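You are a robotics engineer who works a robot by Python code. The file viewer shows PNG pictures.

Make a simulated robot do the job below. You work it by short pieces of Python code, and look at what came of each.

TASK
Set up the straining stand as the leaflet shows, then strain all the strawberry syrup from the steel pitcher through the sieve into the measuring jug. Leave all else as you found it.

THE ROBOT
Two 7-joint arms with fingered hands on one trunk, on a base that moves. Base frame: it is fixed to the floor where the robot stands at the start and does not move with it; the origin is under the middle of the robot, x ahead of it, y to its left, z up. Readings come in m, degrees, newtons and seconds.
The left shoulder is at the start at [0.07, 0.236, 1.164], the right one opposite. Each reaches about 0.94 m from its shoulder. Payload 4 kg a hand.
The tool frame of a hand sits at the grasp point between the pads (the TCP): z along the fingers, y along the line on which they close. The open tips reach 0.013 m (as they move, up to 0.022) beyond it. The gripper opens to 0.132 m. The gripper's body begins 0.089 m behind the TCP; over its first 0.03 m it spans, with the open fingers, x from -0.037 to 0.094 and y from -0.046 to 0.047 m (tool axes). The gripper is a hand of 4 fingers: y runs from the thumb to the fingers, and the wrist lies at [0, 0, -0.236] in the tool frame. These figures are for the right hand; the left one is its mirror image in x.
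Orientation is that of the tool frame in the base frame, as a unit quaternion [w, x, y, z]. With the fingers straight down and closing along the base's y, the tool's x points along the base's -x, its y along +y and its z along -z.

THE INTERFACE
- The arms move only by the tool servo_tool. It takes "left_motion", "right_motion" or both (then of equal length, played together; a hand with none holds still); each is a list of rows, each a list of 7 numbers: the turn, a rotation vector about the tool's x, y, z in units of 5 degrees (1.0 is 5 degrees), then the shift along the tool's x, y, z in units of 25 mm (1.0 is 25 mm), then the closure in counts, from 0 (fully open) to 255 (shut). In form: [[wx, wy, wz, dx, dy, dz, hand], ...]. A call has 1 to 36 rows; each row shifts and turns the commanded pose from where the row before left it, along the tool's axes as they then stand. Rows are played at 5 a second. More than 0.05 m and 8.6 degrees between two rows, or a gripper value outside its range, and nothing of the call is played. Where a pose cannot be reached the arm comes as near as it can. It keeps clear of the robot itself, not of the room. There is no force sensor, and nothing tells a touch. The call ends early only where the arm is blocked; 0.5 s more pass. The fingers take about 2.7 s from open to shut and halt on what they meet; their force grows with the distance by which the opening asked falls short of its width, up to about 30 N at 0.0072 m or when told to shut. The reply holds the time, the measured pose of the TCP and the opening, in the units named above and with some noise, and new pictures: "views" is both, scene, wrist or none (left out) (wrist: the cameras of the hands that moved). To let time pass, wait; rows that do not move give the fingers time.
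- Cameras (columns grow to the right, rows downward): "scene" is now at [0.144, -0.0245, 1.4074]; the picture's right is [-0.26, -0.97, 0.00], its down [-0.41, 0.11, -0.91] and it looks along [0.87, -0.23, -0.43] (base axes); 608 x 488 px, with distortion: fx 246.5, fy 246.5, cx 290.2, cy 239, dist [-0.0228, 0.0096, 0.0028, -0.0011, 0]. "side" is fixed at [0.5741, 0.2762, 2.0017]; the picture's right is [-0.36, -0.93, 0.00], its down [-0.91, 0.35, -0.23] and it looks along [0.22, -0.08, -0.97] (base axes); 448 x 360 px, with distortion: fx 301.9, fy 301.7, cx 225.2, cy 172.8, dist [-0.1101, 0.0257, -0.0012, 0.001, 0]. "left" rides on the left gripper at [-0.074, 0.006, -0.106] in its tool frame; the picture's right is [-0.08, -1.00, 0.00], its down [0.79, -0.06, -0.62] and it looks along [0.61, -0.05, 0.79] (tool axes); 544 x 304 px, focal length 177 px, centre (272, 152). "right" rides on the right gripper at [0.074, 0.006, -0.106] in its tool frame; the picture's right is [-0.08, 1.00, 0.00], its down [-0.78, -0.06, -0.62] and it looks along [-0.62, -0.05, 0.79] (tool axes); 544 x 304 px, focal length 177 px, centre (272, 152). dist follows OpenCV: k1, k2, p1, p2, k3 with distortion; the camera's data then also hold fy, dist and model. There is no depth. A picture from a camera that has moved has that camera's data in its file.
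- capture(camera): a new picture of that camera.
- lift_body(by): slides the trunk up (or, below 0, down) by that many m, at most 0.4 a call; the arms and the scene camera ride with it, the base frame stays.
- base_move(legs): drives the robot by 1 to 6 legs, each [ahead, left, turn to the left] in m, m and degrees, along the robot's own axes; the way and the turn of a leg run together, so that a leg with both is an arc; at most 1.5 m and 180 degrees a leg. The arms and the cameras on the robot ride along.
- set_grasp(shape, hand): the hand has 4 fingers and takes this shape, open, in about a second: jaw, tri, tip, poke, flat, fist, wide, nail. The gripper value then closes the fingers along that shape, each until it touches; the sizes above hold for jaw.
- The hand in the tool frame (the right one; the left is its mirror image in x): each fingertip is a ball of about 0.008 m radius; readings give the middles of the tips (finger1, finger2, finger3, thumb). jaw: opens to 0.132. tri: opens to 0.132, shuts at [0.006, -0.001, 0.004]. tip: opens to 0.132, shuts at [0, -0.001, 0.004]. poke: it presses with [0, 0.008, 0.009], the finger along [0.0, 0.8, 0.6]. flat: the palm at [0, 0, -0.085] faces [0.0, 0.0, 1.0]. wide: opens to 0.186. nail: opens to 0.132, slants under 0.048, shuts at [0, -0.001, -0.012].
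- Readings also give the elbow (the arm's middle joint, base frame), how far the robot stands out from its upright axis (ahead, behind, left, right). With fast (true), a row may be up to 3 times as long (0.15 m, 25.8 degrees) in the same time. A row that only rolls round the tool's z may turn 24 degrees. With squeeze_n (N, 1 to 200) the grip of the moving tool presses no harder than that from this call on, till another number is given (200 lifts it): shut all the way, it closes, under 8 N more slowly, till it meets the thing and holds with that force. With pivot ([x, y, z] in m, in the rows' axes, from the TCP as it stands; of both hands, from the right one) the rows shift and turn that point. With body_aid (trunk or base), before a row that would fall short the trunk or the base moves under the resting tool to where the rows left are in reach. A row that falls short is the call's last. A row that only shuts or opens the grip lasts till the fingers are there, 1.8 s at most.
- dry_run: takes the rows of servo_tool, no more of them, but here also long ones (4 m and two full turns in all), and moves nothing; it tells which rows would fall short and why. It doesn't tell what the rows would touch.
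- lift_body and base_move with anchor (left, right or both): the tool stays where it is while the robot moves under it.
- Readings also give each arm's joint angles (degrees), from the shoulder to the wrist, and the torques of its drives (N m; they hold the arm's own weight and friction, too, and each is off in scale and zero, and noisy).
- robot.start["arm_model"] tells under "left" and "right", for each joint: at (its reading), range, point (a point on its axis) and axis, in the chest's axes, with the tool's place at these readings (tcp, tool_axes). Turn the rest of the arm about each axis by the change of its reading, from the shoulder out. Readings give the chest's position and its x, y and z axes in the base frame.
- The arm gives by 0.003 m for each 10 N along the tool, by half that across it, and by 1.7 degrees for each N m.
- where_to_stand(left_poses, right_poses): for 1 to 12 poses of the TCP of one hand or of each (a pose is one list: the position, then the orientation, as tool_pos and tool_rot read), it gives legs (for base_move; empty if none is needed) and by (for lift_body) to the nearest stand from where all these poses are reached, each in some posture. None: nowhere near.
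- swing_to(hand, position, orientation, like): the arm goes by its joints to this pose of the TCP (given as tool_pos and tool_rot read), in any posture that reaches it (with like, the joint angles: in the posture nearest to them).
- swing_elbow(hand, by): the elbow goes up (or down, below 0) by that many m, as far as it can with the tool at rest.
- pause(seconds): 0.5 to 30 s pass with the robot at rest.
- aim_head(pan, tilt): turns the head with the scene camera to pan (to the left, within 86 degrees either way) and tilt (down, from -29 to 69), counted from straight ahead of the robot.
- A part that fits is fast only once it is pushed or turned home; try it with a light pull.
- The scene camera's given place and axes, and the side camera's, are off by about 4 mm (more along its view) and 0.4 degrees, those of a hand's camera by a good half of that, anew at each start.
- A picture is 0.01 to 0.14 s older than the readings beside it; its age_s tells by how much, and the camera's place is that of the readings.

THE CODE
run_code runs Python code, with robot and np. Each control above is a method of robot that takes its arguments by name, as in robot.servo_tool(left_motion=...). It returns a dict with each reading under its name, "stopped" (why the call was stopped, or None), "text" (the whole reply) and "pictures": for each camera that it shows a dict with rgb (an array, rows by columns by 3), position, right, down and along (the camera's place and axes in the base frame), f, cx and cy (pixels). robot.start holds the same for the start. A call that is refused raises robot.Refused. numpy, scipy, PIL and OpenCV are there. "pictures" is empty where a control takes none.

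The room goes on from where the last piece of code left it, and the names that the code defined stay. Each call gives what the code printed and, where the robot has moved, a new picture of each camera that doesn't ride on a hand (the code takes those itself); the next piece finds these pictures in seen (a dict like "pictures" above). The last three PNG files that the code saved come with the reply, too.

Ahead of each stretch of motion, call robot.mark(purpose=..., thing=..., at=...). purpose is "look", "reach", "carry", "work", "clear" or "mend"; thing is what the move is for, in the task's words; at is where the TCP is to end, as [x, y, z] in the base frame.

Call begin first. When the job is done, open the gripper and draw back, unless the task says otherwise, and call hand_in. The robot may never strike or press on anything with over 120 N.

Request:
begin()

```text
The code runs in /workdir/runs/start0.
time: 0.0
left_tool_pos: [0.3931, 0.1214, 1.1651]
left_tool_rot: [-0.002, -0.001, 1.0, 0.0]
left_opening: 0.1317
left_shape: jaw
left_fingertips: [[-0.0223, 0.0746, 0.005], [-0.0003, 0.0743, 0.0053], [0.0234, 0.074, 0.004], [0.0001, -0.0759, 0.0042]]
left_joint angles: [151.6, 28.3, -107.4, 112.8, -83.7, 54.3, -101.0]
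left_joint torques: [12.34, -0.8, 5.79, -7.57, -0.1, 0.06, -0.03]
left_elbow: [0.2297, 0.3712, 1.4416]
right_tool_pos: [0.4715, -0.2737, 1.1533]
right_tool_rot: [0.001, 0.001, 1.0, 0.001]
right_opening: 0.1317
right_shape: jaw
right_fingertips: [[0.0225, 0.0739, 0.0047], [-0.0002, 0.0743, 0.0055], [-0.0234, 0.0743, 0.0044], [-0.0005, -0.0748, 0.004]]
right_joint angles: [-21.7, 146.5, 44.1, 101.6, -83.7, 50.9, 47.8]
right_joint torques: [13.17, 4.28, 5.65, -4.9, 0.25, -0.21, 0.07]
right_elbow: [0.2058, -0.4106, 1.4353]
trunk travel left (down, up): [-0.643, 0.297]
robot x, y, heading: [-0.0014, 0.0022, 0.1]
stands out: [0.526, 0.288, 0.445, 0.493]
chest position: [0.0037, -0.0011, 1.163]
chest axes: [[1.0, 0.0, -0.0028], [0.0, 1.0, 0.0004], [0.0028, -0.0004, 1.0]]
head pan, tilt: [-14.9, 25.0]
at 0 s; pictures: scene, side
```

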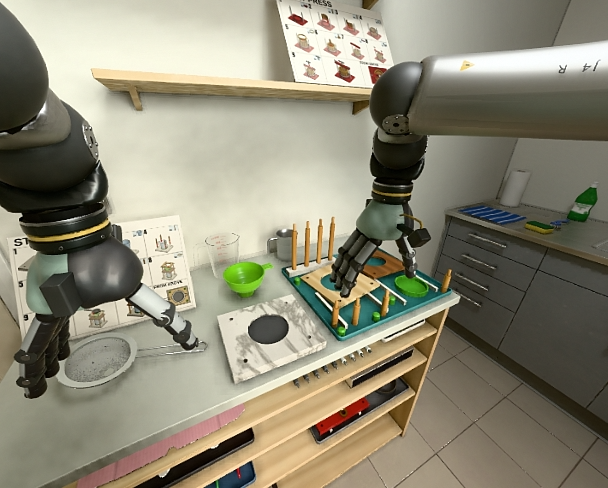

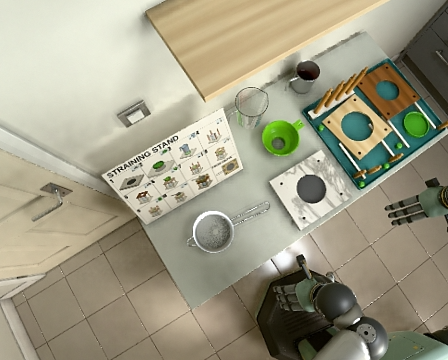

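```python
from PIL import Image
import cv2, os, json
print(os.getcwd())
print(robot.start.keys())
for k,v in robot.start['pictures'].items():
    print(k, {a:b for a,b in v.items() if a!='rgb'})
def save(img,name,crop=None,s=1):
    if crop is not None:
        x0,y0,x1,y1=crop; img=img[y0:y1,x0:x1]
    if s!=1: img=cv2.resize(np.ascontiguousarray(img),None,fx=s,fy=s,interpolation=cv2.INTER_CUBIC)
    Image.fromarray(img).save(name)
P=robot.start['pictures']
save(P['side']['rgb'],'a.png',(95,110,255,235),7)
save(P['side']['rgb'],'b.png',(225,40,448,240),5)
save(P['scene']['rgb'],'c.png',(190,190,470,400),4)
print(robot.start['arm_model'])
```

```text
/workdir/runs/start0
dict_keys(['stopped', 'text', 'time', 'left_tool_pos', 'left_tool_rot', 'left_opening', 'left_shape', 'left_fingertips', 'left_joint angles', 'left_joint torques', 'left_elbow', 'right_tool_pos', 'right_tool_rot', 'right_opening', 'right_shape', 'right_fingertips', 'right_joint angles', 'right_joint torques', 'right_elbow', 'trunk travel left (down, up)', 'robot x, y, heading', 'stands out', 'chest position', 'chest axes', 'head pan, tilt', 'pictures', 'arm_model'])
scene {'position': array([ 0.144 , -0.0245,  1.4074]), 'right': array([-2.565e-01, -9.665e-01,  3.000e-04]), 'down': array([-0.4111,  0.1088, -0.9051]), 'along': array([ 0.8748, -0.2323, -0.4252]), 'f': 246.5, 'cx': 290.2, 'cy': 239.0, 'fy': 246.5, 'dist': array([-0.0228,  0.0096,  0.0028, -0.0011,  0.    ]), 'model': 'radial', 'age_s': 0.03}
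right {'position': array([ 0.3965, -0.2686,  1.26  ]), 'right': array([0.0785, 0.9969, 0.001 ]), 'down': array([ 0.7844, -0.0624,  0.6172]), 'along': array([ 0.6153, -0.0477, -0.7868]), 'f': 177.1, 'cx': 272.0, 'cy': 152.0, 'age_s': 0.032}
left {'position': array([0.4668, 0.1274, 1.2707]), 'right': array([ 0.078 , -0.9969, -0.001 ]), 'down': array([-0.7845, -0.062 ,  0.617 ]), 'along': array([-0.6152, -0.0473, -0.7869]), 'f': 177.1, 'cx': 272.0, 'cy': 152.0, 'age_s': 0.051}
side {'position': array([0.5741, 0.2762, 2.0017]), 'right': array([-0.3629, -0.9318,  0.    ]), 'down': array([-0.9061,  0.3529, -0.2335]), 'along': array([ 0.2176, -0.0847, -0.9724]), 'f': 301.9, 'cx': 225.2, 'cy': 172.8, 'fy': 301.7, 'dist': array([-0.1101,  0.0257, -0.0012,  0.001 ,  0.    ]), 'model': 'radial', 'age_s': 0.041}
{'left': {'at': [151.58, 28.35, -107.39, 112.82, -83.67, 54.28, -101.0], 'range': [[-66.0, 170.0], [-23.0, 147.0], [-147.0, 147.0], [2.0, 144.0], [-84.0, 84.0], [-115.0, 115.0], [-172.0, 172.0]], 'point': [[0.0668, 0.1627, 0.0004], [0.0668, 0.236, 0.0004], [0.1102, 0.2855, 0.0811], [0.2265, 0.3746, 0.2777], [0.3225, 0.1097, 0.2856], [0.3852, 0.1219, 0.2401], [0.3855, 0.1218, 0.1851]], 'axis': [[0.0, -1.0, 0.0004], [-0.8808, 0.0002, 0.4735], [-0.4167, -0.4751, -0.775], [0.7734, 0.2627, -0.5769], [-0.5694, -0.1123, -0.8144], [-0.1917, 0.9814, -0.0013], [-0.0045, 0.0004, 1.0]], 'slides': [False, False, False, False, False, False, False], 'tcp': [0.3863, 0.1218, 0.0038], 'tool_axes': [[-1.0, -0.001, -0.0045], [-0.001, 1.0, -0.0004], [0.0045, -0.0004, -1.0]]}, 'right': {'at': [-21.74, 146.45, 44.11, 101.55, -83.74, 50.88, 47.76], 'range': [[-66.0, 170.0], [-23.0, 147.0], [-147.0, 147.0], [2.0, 144.0], [-84.0, 84.0], [-115.0, 115.0], [-172.0, 172.0]], 'point': [[0.0668, -0.1618, 0.0005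], [0.0668, -0.2351, 0.0006], [0.0987, -0.2926, 0.0813], [0.1987, -0.4087, 0.2728], [0.4181, -0.2318, 0.2793], [0.4635, -0.2727, 0.23], [0.4638, -0.2727, 0.175]], 'axis': [[0.0, -1.0, 0.0004], [-0.9299, 0.0001, 0.3678], [0.3065, -0.5523, 0.7752], [-0.5012, 0.5987, 0.6248], [0.4624, -0.425, 0.7782], [0.6724, 0.7402, 0.0046], [0.0059, 0.0009, -1.0]], 'slides': [False, False, False, False, False, False, False], 'tcp': [0.4649, -0.2725, -0.0063], 'tool_axes': [[-1.0, 0.0002, -0.0059], [0.0002, 1.0, 0.0009], [0.0059, 0.0009, -1.0]]}}
at 0 s; pictures: a.png, b.png, c.png
```

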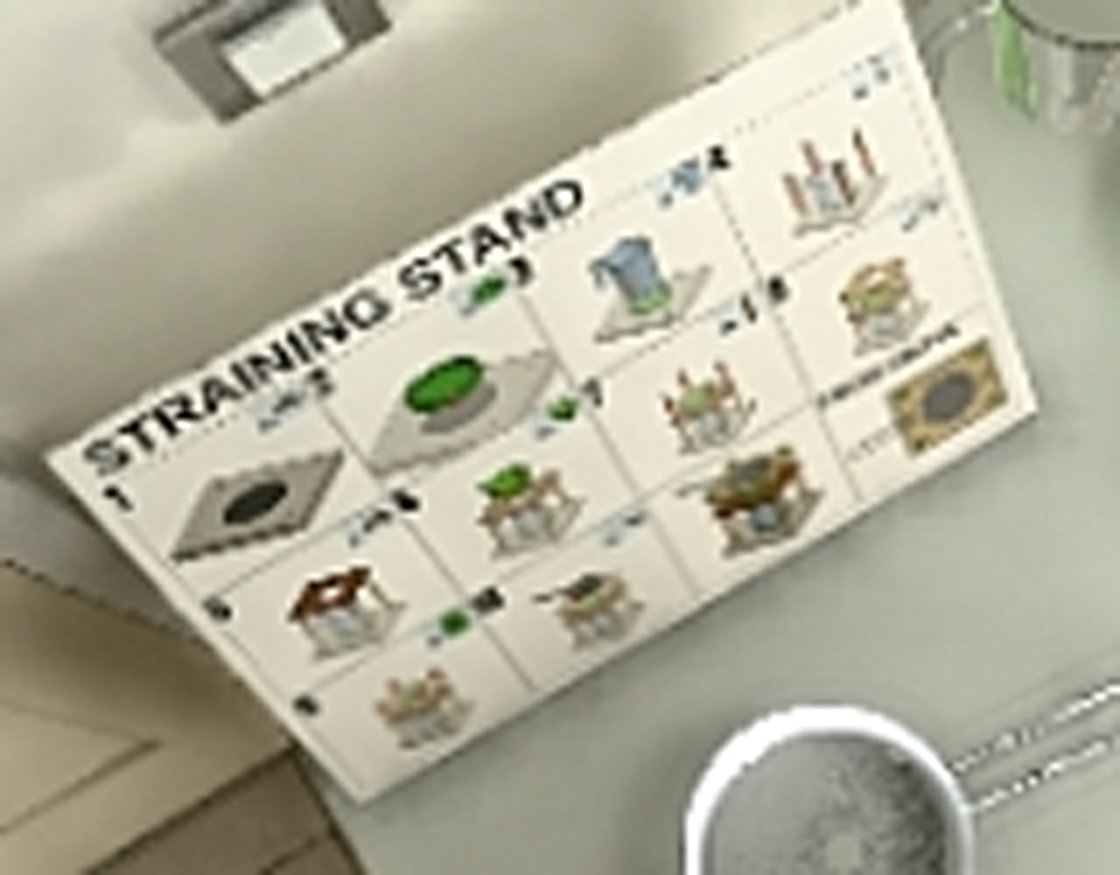

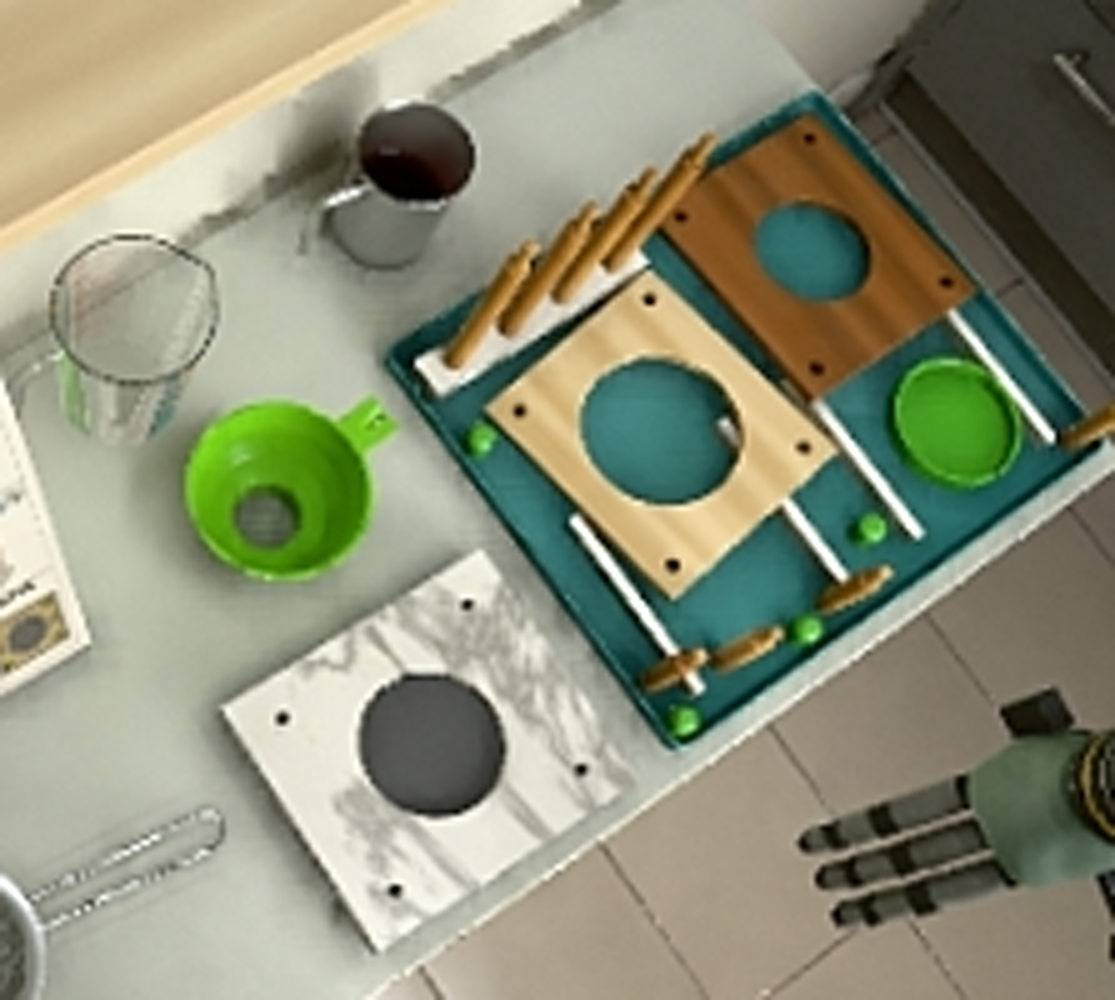

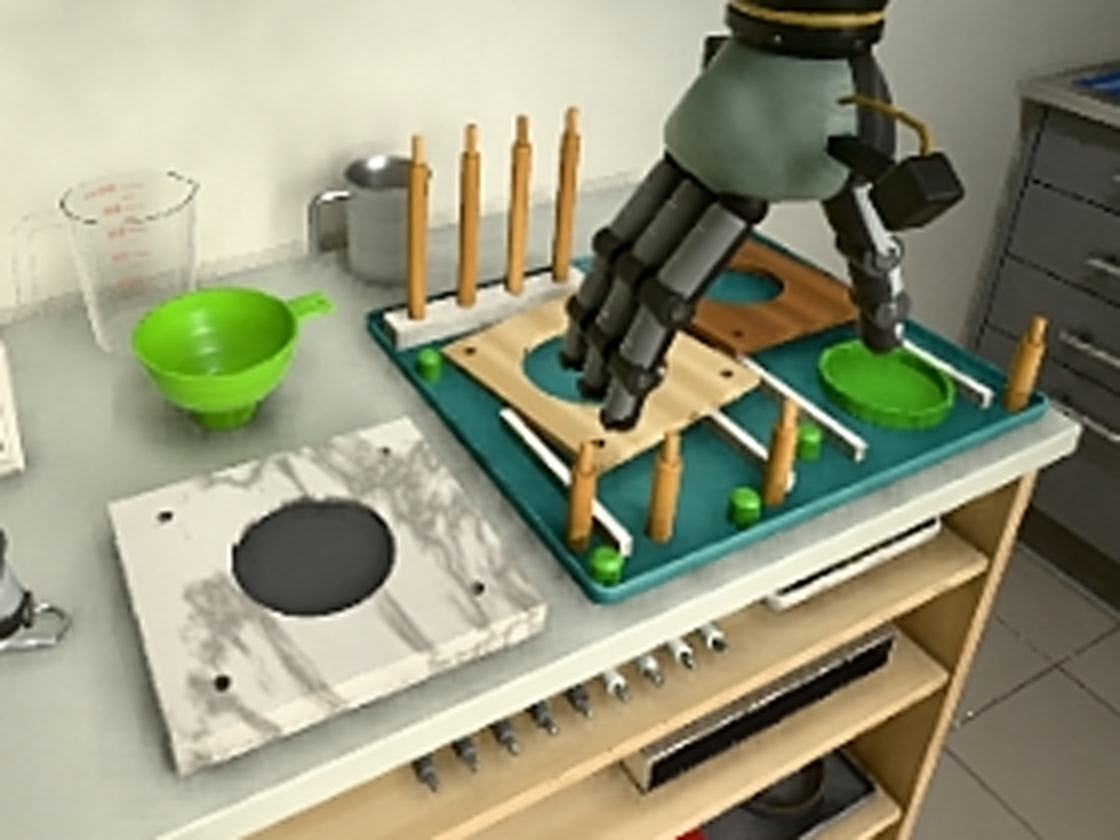

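```python
r=robot.capture(camera='scene')
print(r.keys()); print(r['text'])
def cap(cam,n=1):
    acc=None
    for i in range(n):
        p=robot.capture(camera=cam)['pictures'][cam]
        acc=p['rgb'].astype(float) if acc is None else acc+p['rgb']
    p=dict(p); p['rgb']=np.clip(acc/n+0.5,0,255).astype(np.uint8)
    return p
L=cap('left');Rr=cap('right')
save(L['rgb'],'a.png',None,2);save(Rr['rgb'],'b.png',None,2)
sc0=cap('scene',4)
save(sc0['rgb'],'c.png',(0,200,230,400),5)
```

```text
dict_keys(['stopped', 'text', 'taken', 'pictures'])
taken
at 0 s; pictures: a.png, b.png, c.png
```

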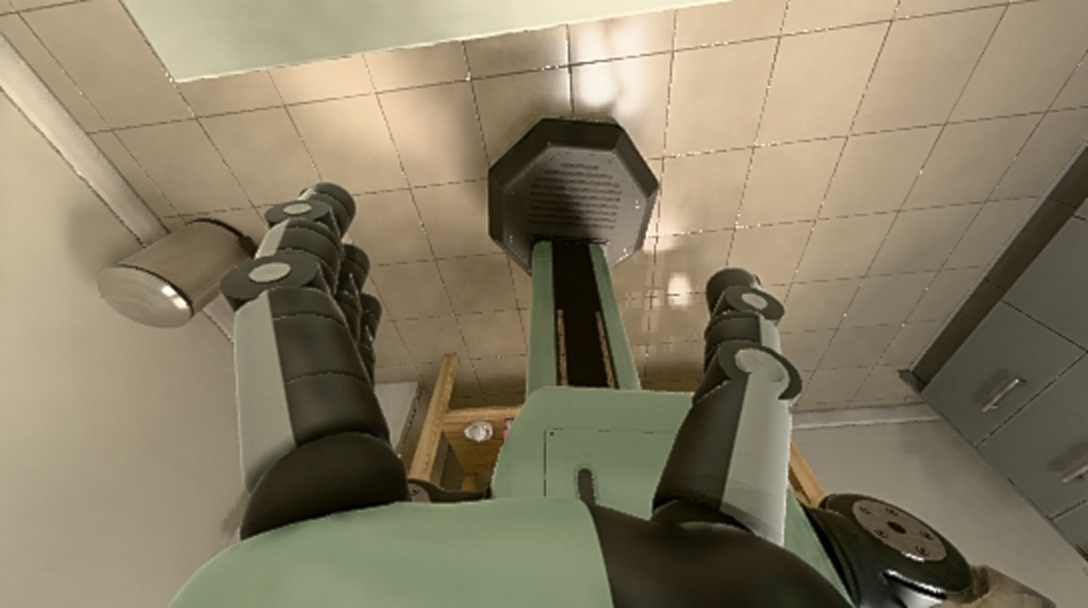

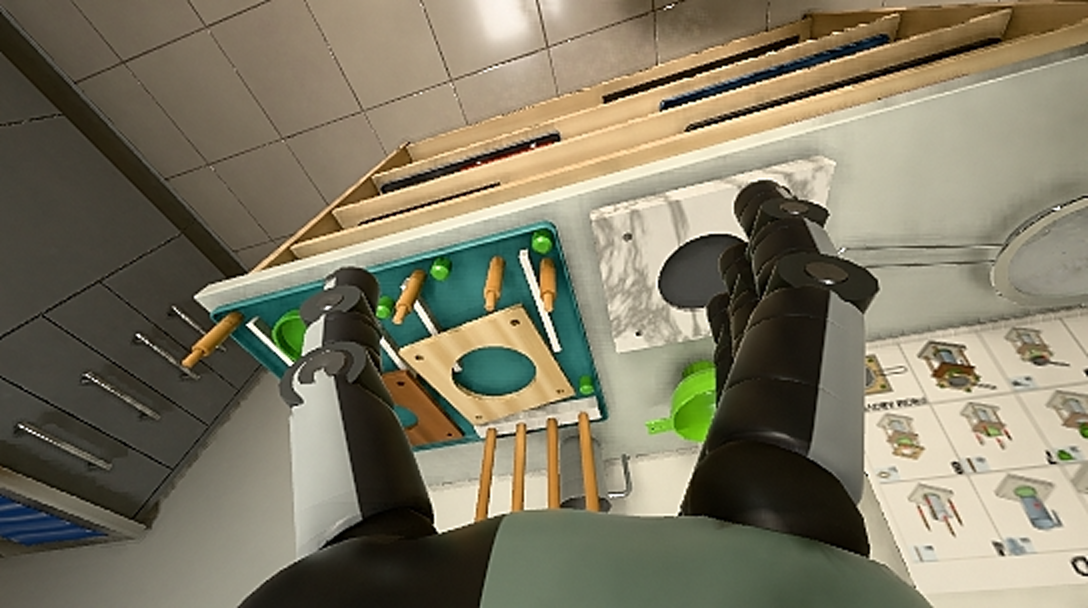

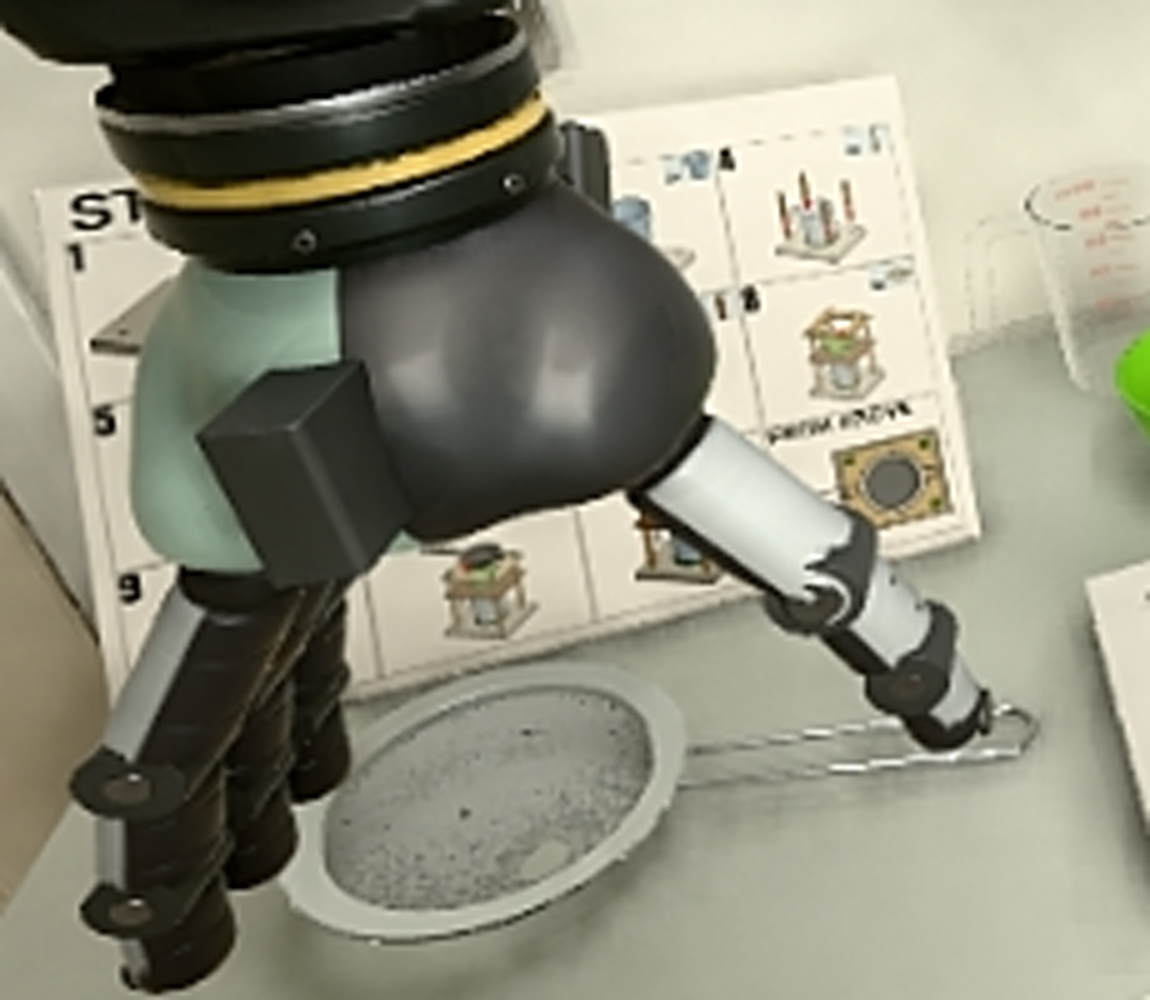

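```python
from scipy.spatial.transform import Rotation as Rot
from scipy.optimize import least_squares
np.set_printoptions(precision=4,suppress=True,linewidth=160)
def Kof(p): return np.array([[p['f'],0,p['cx']],[0,p.get('fy',p['f']),p['cy']],[0,0,1.]])
def Dof(p): return np.array(p.get('dist',np.zeros(5)),float)
def Rof(p):
    M=np.array([p['right'],p['down'],p['along']],float).T
    U,S,V=np.linalg.svd(M); return U@V
def proj(p,X):
    X=np.atleast_2d(np.array(X,float)); c=(X-p['position'])@Rof(p)
    uv,_=cv2.projectPoints(c.reshape(-1,1,3),np.zeros(3),np.zeros(3),Kof(p),Dof(p))
    return uv.reshape(-1,2)
def ray(p,uv):
    n=cv2.undistortPointsIter(np.array(uv,float).reshape(-1,1,2),Kof(p),Dof(p),None,None,(cv2.TERM_CRITERIA_COUNT,50,0)).reshape(-1,2)
    d=np.c_[n,np.ones(len(n))]@Rof(p).T
    return d/np.linalg.norm(d,axis=1)[:,None]
def onz(p,uv,z):
    d=ray(p,uv); t=(z-p['position'][2])/d[:,2]
    o=p['position']+d*t[:,None]
    return o[0] if len(o)==1 else o
def tri(*obs):
    A=np.zeros((3,3));b=np.zeros(3)
    for p,uv in obs:
        d=ray(p,uv)[0]; M=np.eye(3)-np.outer(d,d); w=1.0
        A+=M;b+=M@p['position']
    X=np.linalg.solve(A,b)
    return X,[np.round(proj(p,X)[0]-np.array(uv),1) for p,uv in obs]
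def zc(uv,crop,s): return (np.array(uv,float)+0.5)/s-0.5+np.array(crop[:2])
sd0=cap('side',8); sc0=cap('scene',8); r0=cap('right',4)
cb=(225,40);cc=(190,190)
pairs={'h_bl':((283,718),(166,516)),'h_br':((468,604),(385,451)),'h_fr':((581,770),(478,588)),'h_fl':((395,890),(222,683)),
'base_bl':((221,708),(108,502)),'base_br':((481,549),(410,418)),
'lp1':((520,411),(470,351)),'lp2':((804,447),(727,373)),'lp3':((673,566),(598,442)),
'post1top':((531,246),(418,137)),'post2top':((592,207),(471,127)),'post3top':((649,173),(522,118)),'post4top':((710,138),(573,110)),
'cap1':((481,436),(428,356)),'cap2':((683,718),(606,558)),'cap3':((807,628),(745,497)),'cap4':((871,525),(810,432)),
'saucer':((957,422),(886,380)),'pitcher':((417,151),(385,172)),'jug':((134,308),(130,197)),'funnel':((279,490),(215,330)),
's1':((700,657),(586,442)),'s2':((778,633),(672,433)),'s3':((887,572),(790,402)),'dp':((817,369),(738,334))}
for k,(a,b) in pairs.items():
    print(k,*tri((sd0,zc(a,cb,5)),(sc0,zc(b,cc,4))))
```

```text
h_bl [0.7071 0.0003 0.9042] [array([ 0.1, -0.1]), array([-0.2,  0.1])]
h_br [ 0.7363 -0.1678  0.9037] [array([ 0., -0.]), array([-0.1,  0. ])]
h_fr [ 0.5883 -0.1933  0.904 ] [array([ 0.1, -0.1]), array([-0.2,  0.1])]
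h_fl [ 0.5595 -0.0251  0.9037] [array([ 0.1, -0.1]), array([-0.2,  0.1])]
base_bl [0.731  0.0404 0.9052] [array([ 0.2, -0.2]), array([-0.3,  0.2])]
base_br [ 0.7729 -0.1976  0.9018] [array([ 0.1, -0.1]), array([-0.1,  0.1])]
lp1 [ 0.868  -0.2821  0.8909] [array([-0.1,  0.1]), array([ 0.1, -0.1])]
lp2 [ 0.7541 -0.4781  0.9087] [array([-0.2,  0.1]), array([ 0.2, -0.1])]
lp3 [ 0.7054 -0.3337  0.9022] [array([-0.,  0.]), array([ 0., -0.])]
post1top [ 0.923  -0.2461  1.0862] [array([-0.1,  0.1]), array([ 0.1, -0.1])]
post2top [ 0.9352 -0.3     1.0862] [array([-0.3,  0.1]), array([ 0.3, -0.2])]
post3top [ 0.9455 -0.3527  1.0858] [array([-0.1,  0. ]), array([ 0.1, -0.1])]
post4top [ 0.9559 -0.4089  1.085 ] [array([-0.2,  0.1]), array([ 0.2, -0.1])]
cap1 [ 0.8576 -0.2385  0.8999] [array([-0.1,  0.1]), array([ 0.1, -0.1])]
cap2 [ 0.5948 -0.2878  0.8991] [array([ 0.2, -0.1]), array([-0.2,  0.1])]
cap3 [ 0.6216 -0.4128  0.9008] [array([-0.,  0.]), array([ 0.1, -0. ])]
cap4 [ 0.6772 -0.5077  0.8975] [array([ 0.1, -0. ]), array([-0.1,  0.1])]
saucer [ 0.7298 -0.6267  0.891 ] [array([-0.3,  0.1]), array([ 0.3, -0.2])]
pitcher [ 1.0616 -0.251   0.9939] [array([-0.4,  0.2]), array([ 0.4, -0.2])]
jug [1.0048 0.0077 1.0207] [array([ 0.1, -0.1]), array([-0.2,  0.1])]
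funnel [ 0.8582 -0.0524  0.9576] [array([ 0.1, -0. ]), array([-0.1,  0. ])]
s1 [ 0.6287 -0.2821  0.9729] [array([ 0.1, -0. ]), array([-0.1,  0.1])]
s2 [ 0.6233 -0.3449  0.9723] [array([-0.2,  0.1]), array([ 0.2, -0.1])]
s3 [ 0.6339 -0.4468  0.9714] [array([-0.3,  0.1]), array([ 0.4, -0.2])]
dp [ 0.8105 -0.5248  0.9053] [array([-0.2,  0.1]), array([ 0.2, -0.1])]
at 0 s; pictures: none, as the robot has not moved
```

```python
def ortho(p,z,x0,x1,y0,y1,res=0.001,ang=0,org=(0,0),grid=None):
    # picture: up = +x', left = +y'
    xs=np.arange(x1,x0,-res); ys=np.arange(y1,y0,-res)
    Y,X=np.meshgrid(ys,xs); a=np.radians(ang)
    W=np.stack([org[0]+X*np.cos(a)-Y*np.sin(a),org[1]+X*np.sin(a)+Y*np.cos(a),np.full_like(X,z)],-1).reshape(-1,3)
    c=(W-p['position'])@Rof(p); n=c[:,:2]/np.maximum(c[:,2:],1e-3); k=Dof(p); r2=(n**2).sum(1)
    rad=1+k[0]*r2+k[1]*r2**2+k[4]*r2**3
    u=n[:,0]*rad+2*k[2]*n[:,0]*n[:,1]+k[3]*(r2+2*n[:,0]**2); v=n[:,1]*rad+k[2]*(r2+2*n[:,1]**2)+2*k[3]*n[:,0]*n[:,1]
    K=Kof(p); u=(u*K[0,0]+K[0,2]).reshape(X.shape).astype(np.float32); v=(v*K[1,1]+K[1,2]).reshape(X.shape).astype(np.float32)
    im=cv2.remap(p['rgb'],u,v,cv2.INTER_CUBIC)
    if grid:
        for g in np.arange(np.ceil(x0/grid)*grid,x1,grid):
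            r=int(round((x1-g)/res)); cv2.line(im,(0,r),(12,r),(255,0,0),1); cv2.putText(im,'%.2f'%g,(14,r+4),0,0.4,(255,0,0),1)
            for h in np.arange(np.ceil(y0/grid)*grid,y1,grid):
                cv2.drawMarker(im,(int(round((y1-h)/res)),r),(255,0,0),cv2.MARKER_CROSS,5,1)
        for h in np.arange(np.ceil(y0/grid)*grid,y1,grid):
            c_=int(round((y1-h)/res)); cv2.putText(im,'%.2f'%h,(c_-15,12),0,0.4,(255,0,0),1)
    return im
save(ortho(sd0,0.885,0.3,1.25,-0.85,0.7,0.0012,grid=0.1),'a.png')
save(sd0['rgb'],'b.png',None,3)
# leaflet corners
ca=(95,110)
print('BR',tri((sd0,zc((1038,408),ca,7)),(sc0,zc((980,535),(0,200),5))))
print('TL',tri((sd0,zc((45,457),ca,7)),(sc0,zc((35,188),(0,200),5))))
print('sieve',tri((sd0,(213,231)),(sc0,zc((482,803),(0,200),5))))
print('sieve handle end',tri((sd0,zc((224,828),cb,5)),(sc0,zc((1036,728),(0,200),5))))
print('counter corner',tri((sd0,(448,133)),(sc0,zc((1078,425),cc,4))))
```

```text
BR (array([0.8189, 0.1081, 0.8792]), [array([ 0., -0.]), array([-0.,  0.])])
TL (array([0.8965, 0.547 , 1.1414]), [array([ 0.5, -0.7]), array([-1.4,  0.3])])
sieve (array([0.6329, 0.301 , 0.9219]), [array([-0.4,  0.6]), array([ 1.2, -0.7])])
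sieve handle end (array([0.6495, 0.0686, 0.881 ]), [array([ 0.3, -0.3]), array([-0.5,  0.3])])
counter corner (array([ 0.6455, -0.7546,  0.8788]), [array([ 0., -0.]), array([-0.,  0.])])
at 0 s; pictures: a.png, b.png
```

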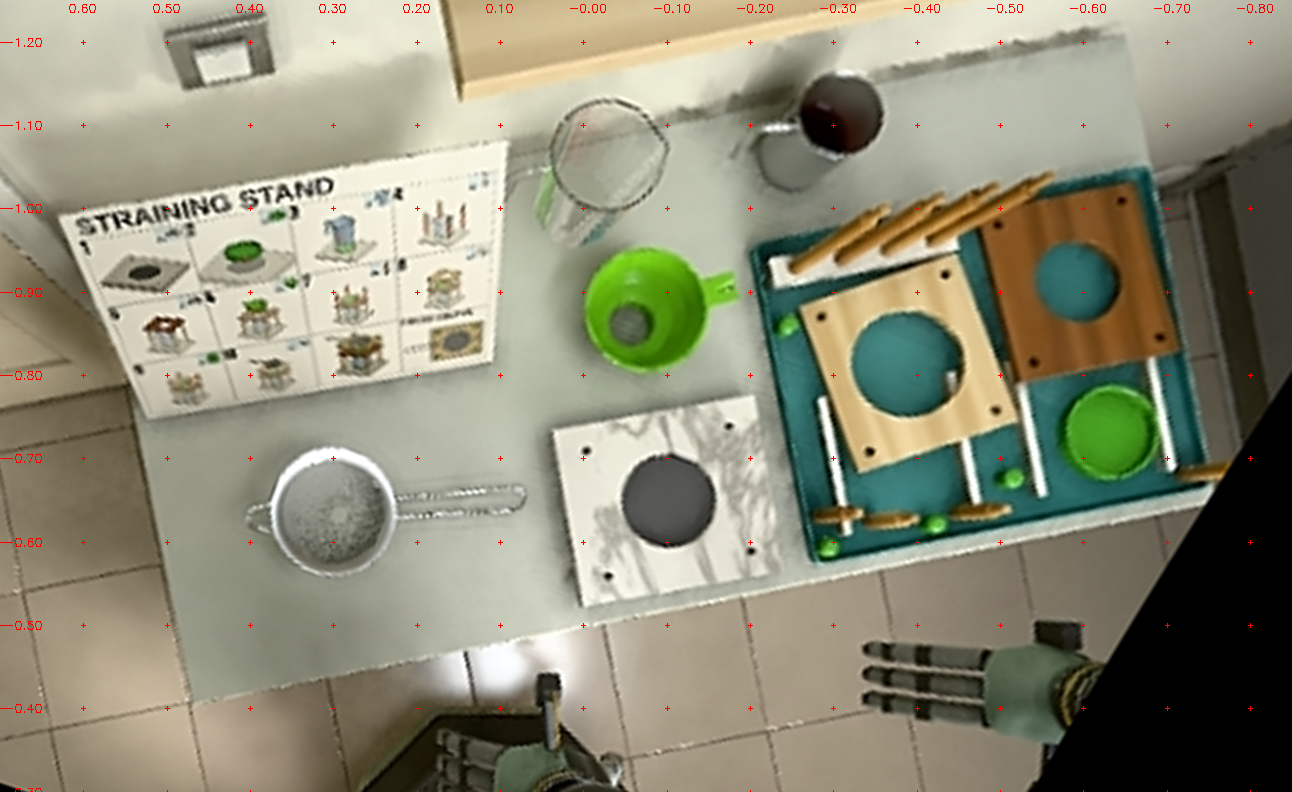

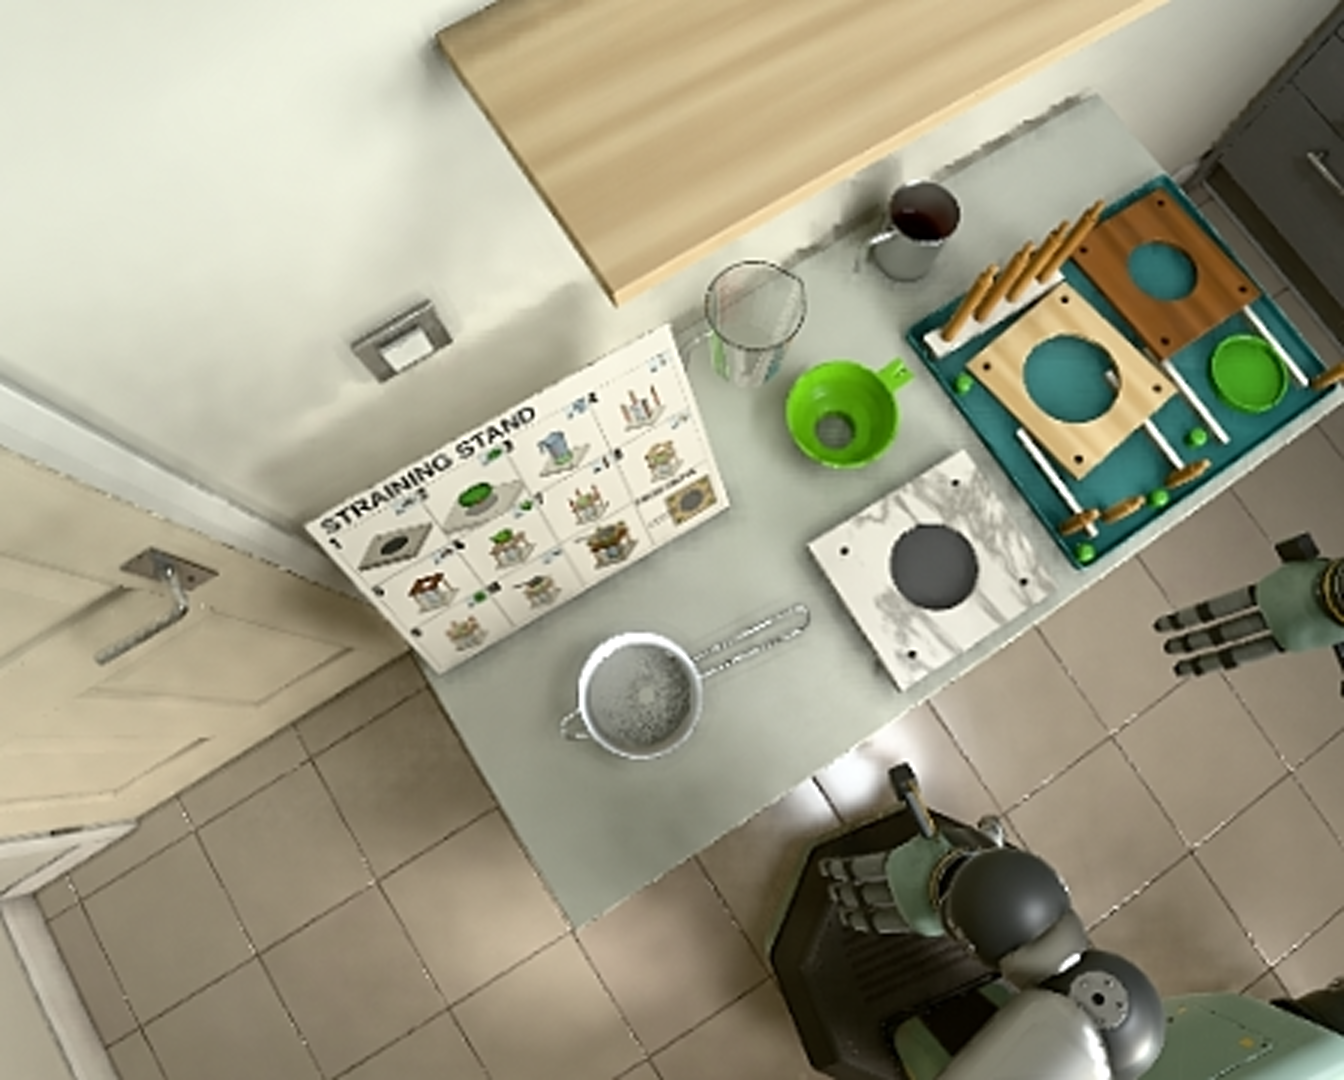

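```python
AM=robot.start['arm_model']
def rotm(ax,a):
    x,y,z=ax; c=np.cos(a); s=np.sin(a); C=1-c
    return np.array([[c+x*x*C,x*y*C-z*s,x*z*C+y*s],[y*x*C+z*s,c+y*y*C,y*z*C-x*s],[z*x*C-y*s,z*y*C+x*s,c+z*z*C]])
class Arm:
    def __init__(s,h):
        m=AM[h]; s.q0=np.radians(m['at']); s.rng=np.radians(m['range']); s.pt=np.array(m['point']); s.ax=np.array(m['axis']); s.ax/=np.linalg.norm(s.ax,axis=1)[:,None]
        s.tcp=np.array(m['tcp']); M=np.array(m['tool_axes']).T; U,_,V=np.linalg.svd(M); s.R0=U@V
    def fk(s,q,full=False):
        R=np.eye(3);t=np.zeros(3);pts=[];axs=[]
        for i in range(7):
            p=R@s.pt[i]+t; a=R@s.ax[i]; pts.append(p);axs.append(a)
            Ri=rotm(a,q[i]-s.q0[i]); R=Ri@R; t=Ri@(t-p)+p
        if full: return R@s.tcp+t,R@s.R0,np.array(pts),np.array(axs)
        return R@s.tcp+t,R@s.R0
    def ik(s,p,R,q,it=60,center=0.0):
        q=q.copy(); lo=s.rng[:,0]+0.02; hi=s.rng[:,1]-0.02; mid=(lo+hi)/2; w=(hi-lo)/2
        for k in range(it):
            pp,RR,pts,axs=s.fk(q,True)
            e=np.r_[p-pp,0.25*Rot.from_matrix(R@RR.T).as_rotvec()]
            J=np.r_[np.cross(axs,pp-pts).T,0.25*axs.T]
            if np.linalg.norm(e)<2e-4 and (center==0 or k>25): break
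            free=np.ones(7)
            for _ in range(3):
                Jf=J*free; Ji=Jf.T@np.linalg.inv(Jf@Jf.T+2e-4*np.eye(6)); dq=Ji@e
                if center and k<it-10: dq+=(np.eye(7)-Ji@Jf)@(-center*free*((q-mid)/w)**3)
                bad=((q+dq<lo)&(q<=lo+1e-6))|((q+dq>hi)&(q>=hi-1e-6))
                if not (bad&(free>0)).any(): break
                free[bad]=0
            m=np.abs(dq).max()
            if m>0.35: dq*=0.35/m
            q=np.clip(q+dq,lo,hi)
        pp,RR=s.fk(q); err=np.linalg.norm(np.r_[p-pp,0.25*Rot.from_matrix(R@RR.T).as_rotvec()])
        return q,err
    def margin(s,q): return np.degrees(np.minimum(q-s.rng[:,0],s.rng[:,1]-q).min())
ARM={h:Arm(h) for h in('left','right')}
def q2R(q): return Rot.from_quat([q[1],q[2],q[3],q[0]]).as_matrix()
def R2q(R): x,y,z,w=Rot.from_matrix(R).as_quat(); return [float(w),float(x),float(y),float(z)]
def Rz(a): return rotm((0,0,1),np.radians(a))
def Ry(a): return rotm((0,1,0),np.radians(a))
def Rx(a): return rotm((1,0,0),np.radians(a))
CA=11.0; RC=Rz(CA)
def C(x,y,z): return RC@np.array([x,y,z],float)
def toC(p): return np.asarray(p,float)@RC
S=dict(robot.start)
for h in ARM:
    p,R,pts,axs=ARM[h].fk(np.radians(S[h+'_joint angles']),True); print(h,p,np.linalg.norm(np.diff(pts,axis=0),axis=1))
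    print(ARM[h].fk(np.zeros(7),True))
X,e=tri((sd0,(205.3,96.5)),(sc0,(91.5,69.5))); print('shelf corner',toC(X),e)
for z in (0.15,0.25,0.3): print('robot base',z,onz(sd0,[(290,272),(322,275),(268,284),(256,315)],z))
print('wall',toC(onz(sd0,[(365,32),(284,76)],0.879)))
print('edge',toC(onz(sd0,[(192,309),(310,232),(440,139)],0.879)))
```

```text
left [0.3862 0.1218 0.0039] [0.0733 0.1041 0.2452 0.2819 0.0784 0.055 ]
(array([ 0.0695,  0.2356, -0.9418]), array([[-0.0003,  1.    ,  0.0027],
       [ 1.    ,  0.0003, -0.0005],
       [-0.0005,  0.0027, -1.    ]]), array([[ 0.0668,  0.1627,  0.0004],
       [ 0.0668,  0.236 ,  0.0003],
       [ 0.0671,  0.236 , -0.1038],
       [ 0.0992,  0.2359, -0.3469],
       [ 0.0686,  0.2357, -0.6271],
       [ 0.0688,  0.2356, -0.7055],
       [ 0.0689,  0.2357, -0.7605]]), array([[ 0.    , -1.    ,  0.0004],
       [ 1.    ,  0.    ,  0.0028],
       [-0.0028,  0.0005,  1.    ],
       [ 0.0001, -1.    ,  0.0005],
       [ 1.    ,  0.0002,  0.0027],
       [ 0.0002, -1.    ,  0.0004],
       [-0.0027,  0.0005,  1.    ]]))
right [ 0.4647 -0.2722 -0.0062] [0.0733 0.1041 0.2453 0.2819 0.0785 0.055 ]
(array([ 0.0695, -0.2355, -0.9417]), array([[-0.0003,  1.    ,  0.0028],
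       [ 1.    ,  0.0003, -0.0004],
       [-0.0004,  0.0028, -1.    ]]), array([[ 0.0668, -0.1618,  0.0005],
       [ 0.0668, -0.2351,  0.0006],
       [ 0.0671, -0.2351, -0.1035],
       [ 0.0992, -0.2352, -0.3466],
       [ 0.0686, -0.2354, -0.6269],
       [ 0.0688, -0.2354, -0.7054],
       [ 0.069 , -0.2354, -0.7604]]), array([[ 0.    , -1.    ,  0.0004],
       [-1.    , -0.    , -0.0028],
       [ 0.0027, -0.0004, -1.    ],
       [ 0.0002, -1.    ,  0.0004],
       [-1.    , -0.0002, -0.0028],
       [ 0.0003, -1.    ,  0.0004],
       [ 0.0028, -0.0004, -1.    ]]))
shelf corner [0.8536 0.0537 1.5118] [array([ 0.1, -0.1]), array([-0.1,  0. ])]
robot base 0.15 [[ 0.2833 -0.0234  0.15  ]
 [ 0.1939 -0.1949  0.15  ]
 [ 0.2686  0.125   0.15  ]
 [ 0.1318  0.2571  0.15  ]]
robot base 0.25 [[ 0.299  -0.0072  0.25  ]
 [ 0.2145 -0.1695  0.25  ]
 [ 0.2851  0.1331  0.25  ]
 [ 0.1557  0.2582  0.25  ]]
robot base 0.3 [[ 0.3069  0.0009  0.3   ]
 [ 0.2247 -0.1568  0.3   ]
 [ 0.2933  0.1372  0.3   ]
 [ 0.1676  0.2587  0.3   ]]
wall [[ 1.0607 -0.8677  0.879 ]
 [ 1.0664 -0.4152  0.879 ]]
edge [[ 0.4883  0.3813  0.879 ]
 [ 0.4862 -0.127   0.879 ]
 [ 0.4892 -0.8134  0.879 ]]
at 0 s; pictures: none, as the robot has not moved
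```

```python
def G(h,yaw,pitch,roll=0):
    # yaw in the counter frame, pitch down, hand camera on top at roll 0
    R0=np.array([[0,0,1],[0,-1,0],[1,0,0]],float).T if h=='right' else np.array([[0,0,-1],[0,1,0],[1,0,0]],float).T
    return Rz(CA+yaw)@Ry(pitch)@R0@Rz(roll)
rng=np.random.default_rng(0)
def best_ik(h,p,R,chest,Rch,n=6,seeds=None):
    A=ARM[h]; pc=Rch.T@(p-chest); Rc=Rch.T@R; out=[]
    for k in range(n):
        q=np.radians([rng.uniform(0,70),rng.uniform(5,70),rng.uniform(-60,60),rng.uniform(40,110),0,0,rng.uniform(-120,120)])
        q,e=A.ik(pc,Rc,q,50,0.3)
        if e<1e-3: out.append((A.margin(q),np.degrees(q)))
    return max(out,key=lambda t:t[0]) if out else None
poses=[('right','saucer',(0.597,-0.755,0.9),(90,90)),('right','saucer_put',(0.618,-0.218,0.92),(90,90)),
('right','post1 h',(0.86,-0.418,1.04),(10,15)),('right','post4 top',(0.86,-0.584,1.055),(90,90)),('right','post1 top',(0.86,-0.418,1.055),(90,90)),('right','post1 60',(0.86,-0.418,1.055),(0,60)),
('right','holeRL top',(0.693,-0.133,1.06),(90,90)),('right','holeFR top',(0.543,-0.303,1.06),(90,90)),
('right','holeFR h',(0.543,-0.303,1.04),(60,15)),('right','holeRL h',(0.693,-0.133,1.04),(40,30)),
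('right','dark',(0.70,-0.735,0.905),(90,90)),('right','light put',(0.618,-0.30,1.17),(0,90)),('right','light put2',(0.55,-0.218,1.17),(90,90)),('right','capRL',(0.693,-0.133,1.19),(90,90)),
('left','jug',(0.988,-0.09,0.97),(-30,15)),('left','jug top',(0.93,-0.184,1.0),(0,60)),('left','pitcher',(0.99,-0.37,0.95),(-40,15)),('right','pitcher',(0.99,-0.449,0.95),(0,15)),('left','sieve',(0.66,0.02,0.91),(-90,90))]
import time
t=time.time()
for st in [(0.14,-0.32,1.163),(0.14,-0.32,1.28)]:
    print(st)
    for h,n,p,o in poses:
        b=best_ik(h,C(*p),G(h,*o),C(st[0],st[1],st[2]),RC,3)
        print('  ',h,n,None if b is None else (round(b[0]),np.round(b[1])))
print(time.time()-t)
```

```text
(0.14, -0.32, 1.163)
   right saucer (4, array([132.,  -6., 133., 112.,  41.,  27., 168.]))
   right saucer_put None
   right post1 h (27, array([ 26.,   4., -19., 113.,   5., -62.,  99.]))
   right post4 top None
   right post1 top (3, array([  97.,   -7.,   17.,    5.,  -53., -110.,   61.]))
   right post1 60 (1, array([  59.,   -2.,  -25.,   84.,   26., -114.,   88.]))
   right holeRL top None
   right holeFR top (6, array([ 143.,    9., -112.,  110.,  -58.,   45., -166.]))
   right holeFR h None
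   right holeRL h (33, array([ 104.,   11.,  -94.,  111.,  -50.,  -39., -128.]))
   right dark (8, array([-48., 139.,  26.,  89., -58.,  30., 129.]))
   right light put None
   right light put2 None
   right capRL None
   left jug (34, array([ 45.,  18.,   2.,  65., -50., -22., 115.]))
   left jug top (20, array([ 110.,   13., -112.,   58.,  -64.,    5., -133.]))
   left pitcher (22, array([ 50.,  -1., -17.,  56., -32., -22., 109.]))
   right pitcher (26, array([ 37.,   3., -24.,  78.,  16., -41., 101.]))
   left sieve (9, array([-45., 138.,  31., 104., -58.,  25., 143.]))
(0.14, -0.32, 1.28)
   right saucer (15, array([-51., 125.,  18., 106., -48.,  11., 132.]))
   right saucer_put None
   right post1 h (33, array([ 18.,  10., -25., 106.,   9., -46., 102.]))
   right post4 top (1, array([ 89.,  -4.,  -7.,   3.,  75., -97., -71.]))
   right post1 top (1, array([  76.,  -12.,  -24.,   27.,   59., -114.,  -39.]))
   right post1 60 (17, array([ 105.,   19., -105.,   79.,  -67.,  -10., -120.]))
   right holeRL top None
   right holeFR top None
   right holeFR h (2, array([ -2.,  41., -25., 142., -34., -23., 137.]))
   right holeRL h (16, array([ 18.,  -7., -43., 110.,  -4., -68., 102.]))
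   right dark (4, array([ 88.,  54., -99.,  78., -80.,   1., 114.]))
   right light put None
   right light put2 None
   right capRL None
   left jug (36, array([ 40.,  13.,   6.,  52., -45., -14.,  98.]))
   left jug top (17, array([ 49.,  -6., -13.,  67.,  26., -86.,  79.]))
   left pitcher (19, array([ 48.,  -4., -15.,  38., -28.,  -8.,  96.]))
   right pitcher (23, array([ 32.,   0., -22.,  65.,  16., -24., 100.]))
   left sieve (4, array([  90.,   54., -101.,   96.,  -80.,   -1.,  131.]))
2.9471118450164795
at 0 s; pictures: none, as the robot has not moved
```

```python
def rotm_b(ax,a):
    K=np.zeros(ax.shape[:-1]+(3,3)); K[...,0,1]=-ax[...,2];K[...,0,2]=ax[...,1];K[...,1,0]=ax[...,2];K[...,1,2]=-ax[...,0];K[...,2,0]=-ax[...,1];K[...,2,1]=ax[...,0]
    return np.eye(3)+np.sin(a)[...,None,None]*K+(1-np.cos(a))[...,None,None]*(K@K)
def fk_b(A,Q):
    n=len(Q); R=np.tile(np.eye(3),(n,1,1)); t=np.zeros((n,3)); P=[];X=[]
    for i in range(7):
        p=R@A.pt[i]+t; a=R@A.ax[i]; P.append(p);X.append(a)
        Ri=rotm_b(a,Q[:,i]-A.q0[i]); R=Ri@R; t=np.einsum('nij,nj->ni',Ri,t-p)+p
    return R@A.tcp+t,R@A.R0,np.stack(P,1),np.stack(X,1)
def ik_all(h,p,R,chest,Rch,n=60,it=45,Q=None):
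    A=ARM[h]; pc=Rch.T@(p-chest); Rc=Rch.T@R
    lo=A.rng[:,0]+0.02; hi=A.rng[:,1]-0.02; mid=(lo+hi)/2; w=(hi-lo)/2
    if Q is None: Q=mid+w*rng.uniform(-0.85,0.85,(n,7))
    n=len(Q)
    for k in range(it):
        pp,RR,P,X=fk_b(A,Q)
        e=np.c_[pc-pp,0.25*Rot.from_matrix(Rc@RR.transpose(0,2,1)).as_rotvec()]
        J=np.concatenate([np.cross(X,pp[:,None]-P),0.25*X],2).transpose(0,2,1)
        free=np.ones((n,7))
        for _ in range(2):
            Jf=J*free[:,None]; Ji=Jf.transpose(0,2,1)@np.linalg.inv(Jf@Jf.transpose(0,2,1)+2e-4*np.eye(6)); dq=np.einsum('nij,nj->ni',Ji,e)
            if k<it-8: dq+=np.einsum('nij,nj->ni',np.eye(7)-Ji@Jf,-0.3*free*((Q-mid)/w)**5)
            free[((Q+dq<lo)&(Q<=lo+1e-6))|((Q+dq>hi)&(Q>=hi-1e-6))]=0
        m=np.abs(dq).max(1,keepdims=True); dq*=np.minimum(1,0.4/np.maximum(m,1e-9)); Q=np.clip(Q+dq,lo,hi)
    pp,RR,P,X=fk_b(A,Q); e=np.linalg.norm(np.c_[pc-pp,0.25*Rot.from_matrix(Rc@RR.transpose(0,2,1)).as_rotvec()],axis=1)
    mg=np.degrees(np.minimum(Q-A.rng[:,0],A.rng[:,1]-Q).min(1)); out=[]
    for i in np.argsort(-mg):
        if e[i]<1e-3 and all(np.abs(np.degrees(Q[i])-o[1]).max()>45 for o in out): out.append((int(round(mg[i])),np.round(np.degrees(Q[i])).astype(int),np.round(toC(Rch@P[i,3]+chest),2)))
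    return out
t=time.time()
for st in [(0.14,-0.32,1.30),(0.14,-0.32,1.44)]:
    print(st)
    for h,n,p,o in poses:
        b=ik_all(h,C(*p),G(h,*o),C(st[0],st[1],st[2]),RC)
        print('  ',h,n,' | '.join('%d %s'%(x[0],x[1].tolist()) for x in b[:3]))
print(time.time()-t)
```

```text
(0.14, -0.32, 1.3)
   right saucer 12 [-54, 126, 18, 105, -45, 10, 132] | 9 [88, 70, -103, 101, -75, -3, 120] | 1 [114, -1, 139, 106, 39, 12, 171]
   right saucer_put 3 [110, -15, -130, 84, -47, 23, -169] | 1 [86, -6, -97, 75, -83, -3, 171]
   right post1 h 40 [26, 26, -43, 104, 15, -45, 121] | 7 [101, 28, -140, 104, 16, -58, -154]
   right post4 top 5 [85, -4, -8, 7, 76, -98, -71] | 4 [85, 9, 8, 6, -76, -97, 66]
   right post1 top 8 [79, -15, -18, 19, 64, -106, -44] | 1 [63, -11, -5, 49, 1, -114, 11]
   right post1 60 20 [105, 19, -109, 80, -64, -10, -119] | 15 [42, -3, -17, 87, 2, -100, 106]
   right holeRL top 
   right holeFR top 11 [128, 5, -116, 115, -54, 25, -161]
   right holeFR h 5 [-11, 24, -11, 139, -51, -23, 130] | 5 [41, 61, -85, 139, 7, -20, 139]
   right holeRL h 30 [99, 7, -116, 108, -23, -48, -139] | 22 [22, -1, -47, 109, -8, -65, 113]
   right dark 10 [91, 53, -108, 79, -74, 4, 116] | 10 [91, -13, 108, 79, 73, 5, -157] | 1 [-65, 140, 25, 85, -43, 23, 134]
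   right light put 18 [133, 5, -114, 96, -66, 41, -90]
   right light put2 14 [144, -6, -117, 99, -46, 47, -158]
   right capRL 
   left jug 49 [43, 27, -28, 53, -29, 4, 123] | 27 [42, 4, 28, 46, -49, -25, 77] | 10 [80, -13, 117, 53, 29, -62, -58]
   left jug top 28 [96, 15, -111, 58, -56, -6, -134] | 21 [47, -2, -11, 68, -11, -85, 112] | 15 [48, -8, -12, 64, 34, -83, 70]
   left pitcher 25 [52, 2, -42, 36, -18, 4, 119] | 14 [74, 3, -131, 34, 24, 1, -158] | 11 [49, -12, 11, 30, -32, -15, 69]
   right pitcher 30 [35, 7, -36, 62, 19, -24, 114] | 16 [82, 16, -131, 63, 6, -46, -145]
   left sieve 10 [93, 53, -109, 96, -74, 0, 132] | 2 [-64, 139, 32, 100, -48, 13, 143] | 1 [105, -22, 127, 98, 57, 9, -165]
(0.14, -0.32, 1.44)
   right saucer 22 [60, 63, -90, 86, -62, -11, 110] | 14 [8, 3, 30, 92, -9, -101, -21] | 13 [7, 9, 15, 90, 36, -102, -52]
   right saucer_put 8 [20, -15, -40, 73, 13, -98, 30] | 5 [63, -9, -88, 56, -79, -25, 151] | 1 [92, -22, -143, 70, -39, 18, -171]
   right post1 h 45 [22, 22, -50, 86, 23, -26, 122] | 2 [82, 20, -145, 85, 35, -55, -163]
   right post4 top 22 [65, 8, 3, 24, -58, -89, 50] | 21 [62, -2, -4, 30, 53, -94, -50] | 14 [53, 2, 4, 47, -9, -101, 5]
   right post1 top 17 [66, -6, -4, 22, -46, -88, 53] | 13 [56, -10, -7, 41, 1, -97, 11]
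   right post1 60 29 [87, 19, -105, 73, -55, -23, -128] | 25 [35, 2, -19, 79, -25, -81, 134] | 18 [32, -5, -21, 79, 26, -81, 86]
   right holeRL top 
   right holeFR top 7 [109, 1, -123, 110, -53, 7, -165]
   right holeFR h 26 [-19, 19, -14, 118, -42, -10, 103] | 24 [21, 52, -79, 120, 11, -5, 124]
   right holeRL h 29 [20, 6, -58, 95, 4, -45, 112] | 12 [88, -1, -135, 95, 3, -49, -150]
   right dark 19 [26, 9, 28, 67, -48, -96, 19] | 19 [25, 9, 8, 67, 47, -96, -58] | 19 [67, 46, -94, 61, -65, -4, 105]
   right light put 19 [115, 5, -114, 98, -65, 22, -87]
   right light put2 14 [125, -9, -118, 101, -50, 27, -158]
   right capRL 
   left jug 
   left jug top 32 [82, 10, -113, 46, -44, -9, -140] | 22 [42, -1, -16, 54, -6, -66, 111]
   left pitcher 
   right pitcher 8 [47, -10, 11, 10, 4, 19, 77]
   left sieve 17 [66, 48, -93, 80, -67, -12, 120] | 14 [12, 3, 12, 88, 1, -101, -14] | 1 [79, -22, 115, 82, 60, -6, -150]
3.4122300148010254
at 0 s; pictures: none, as the robot has not moved
```

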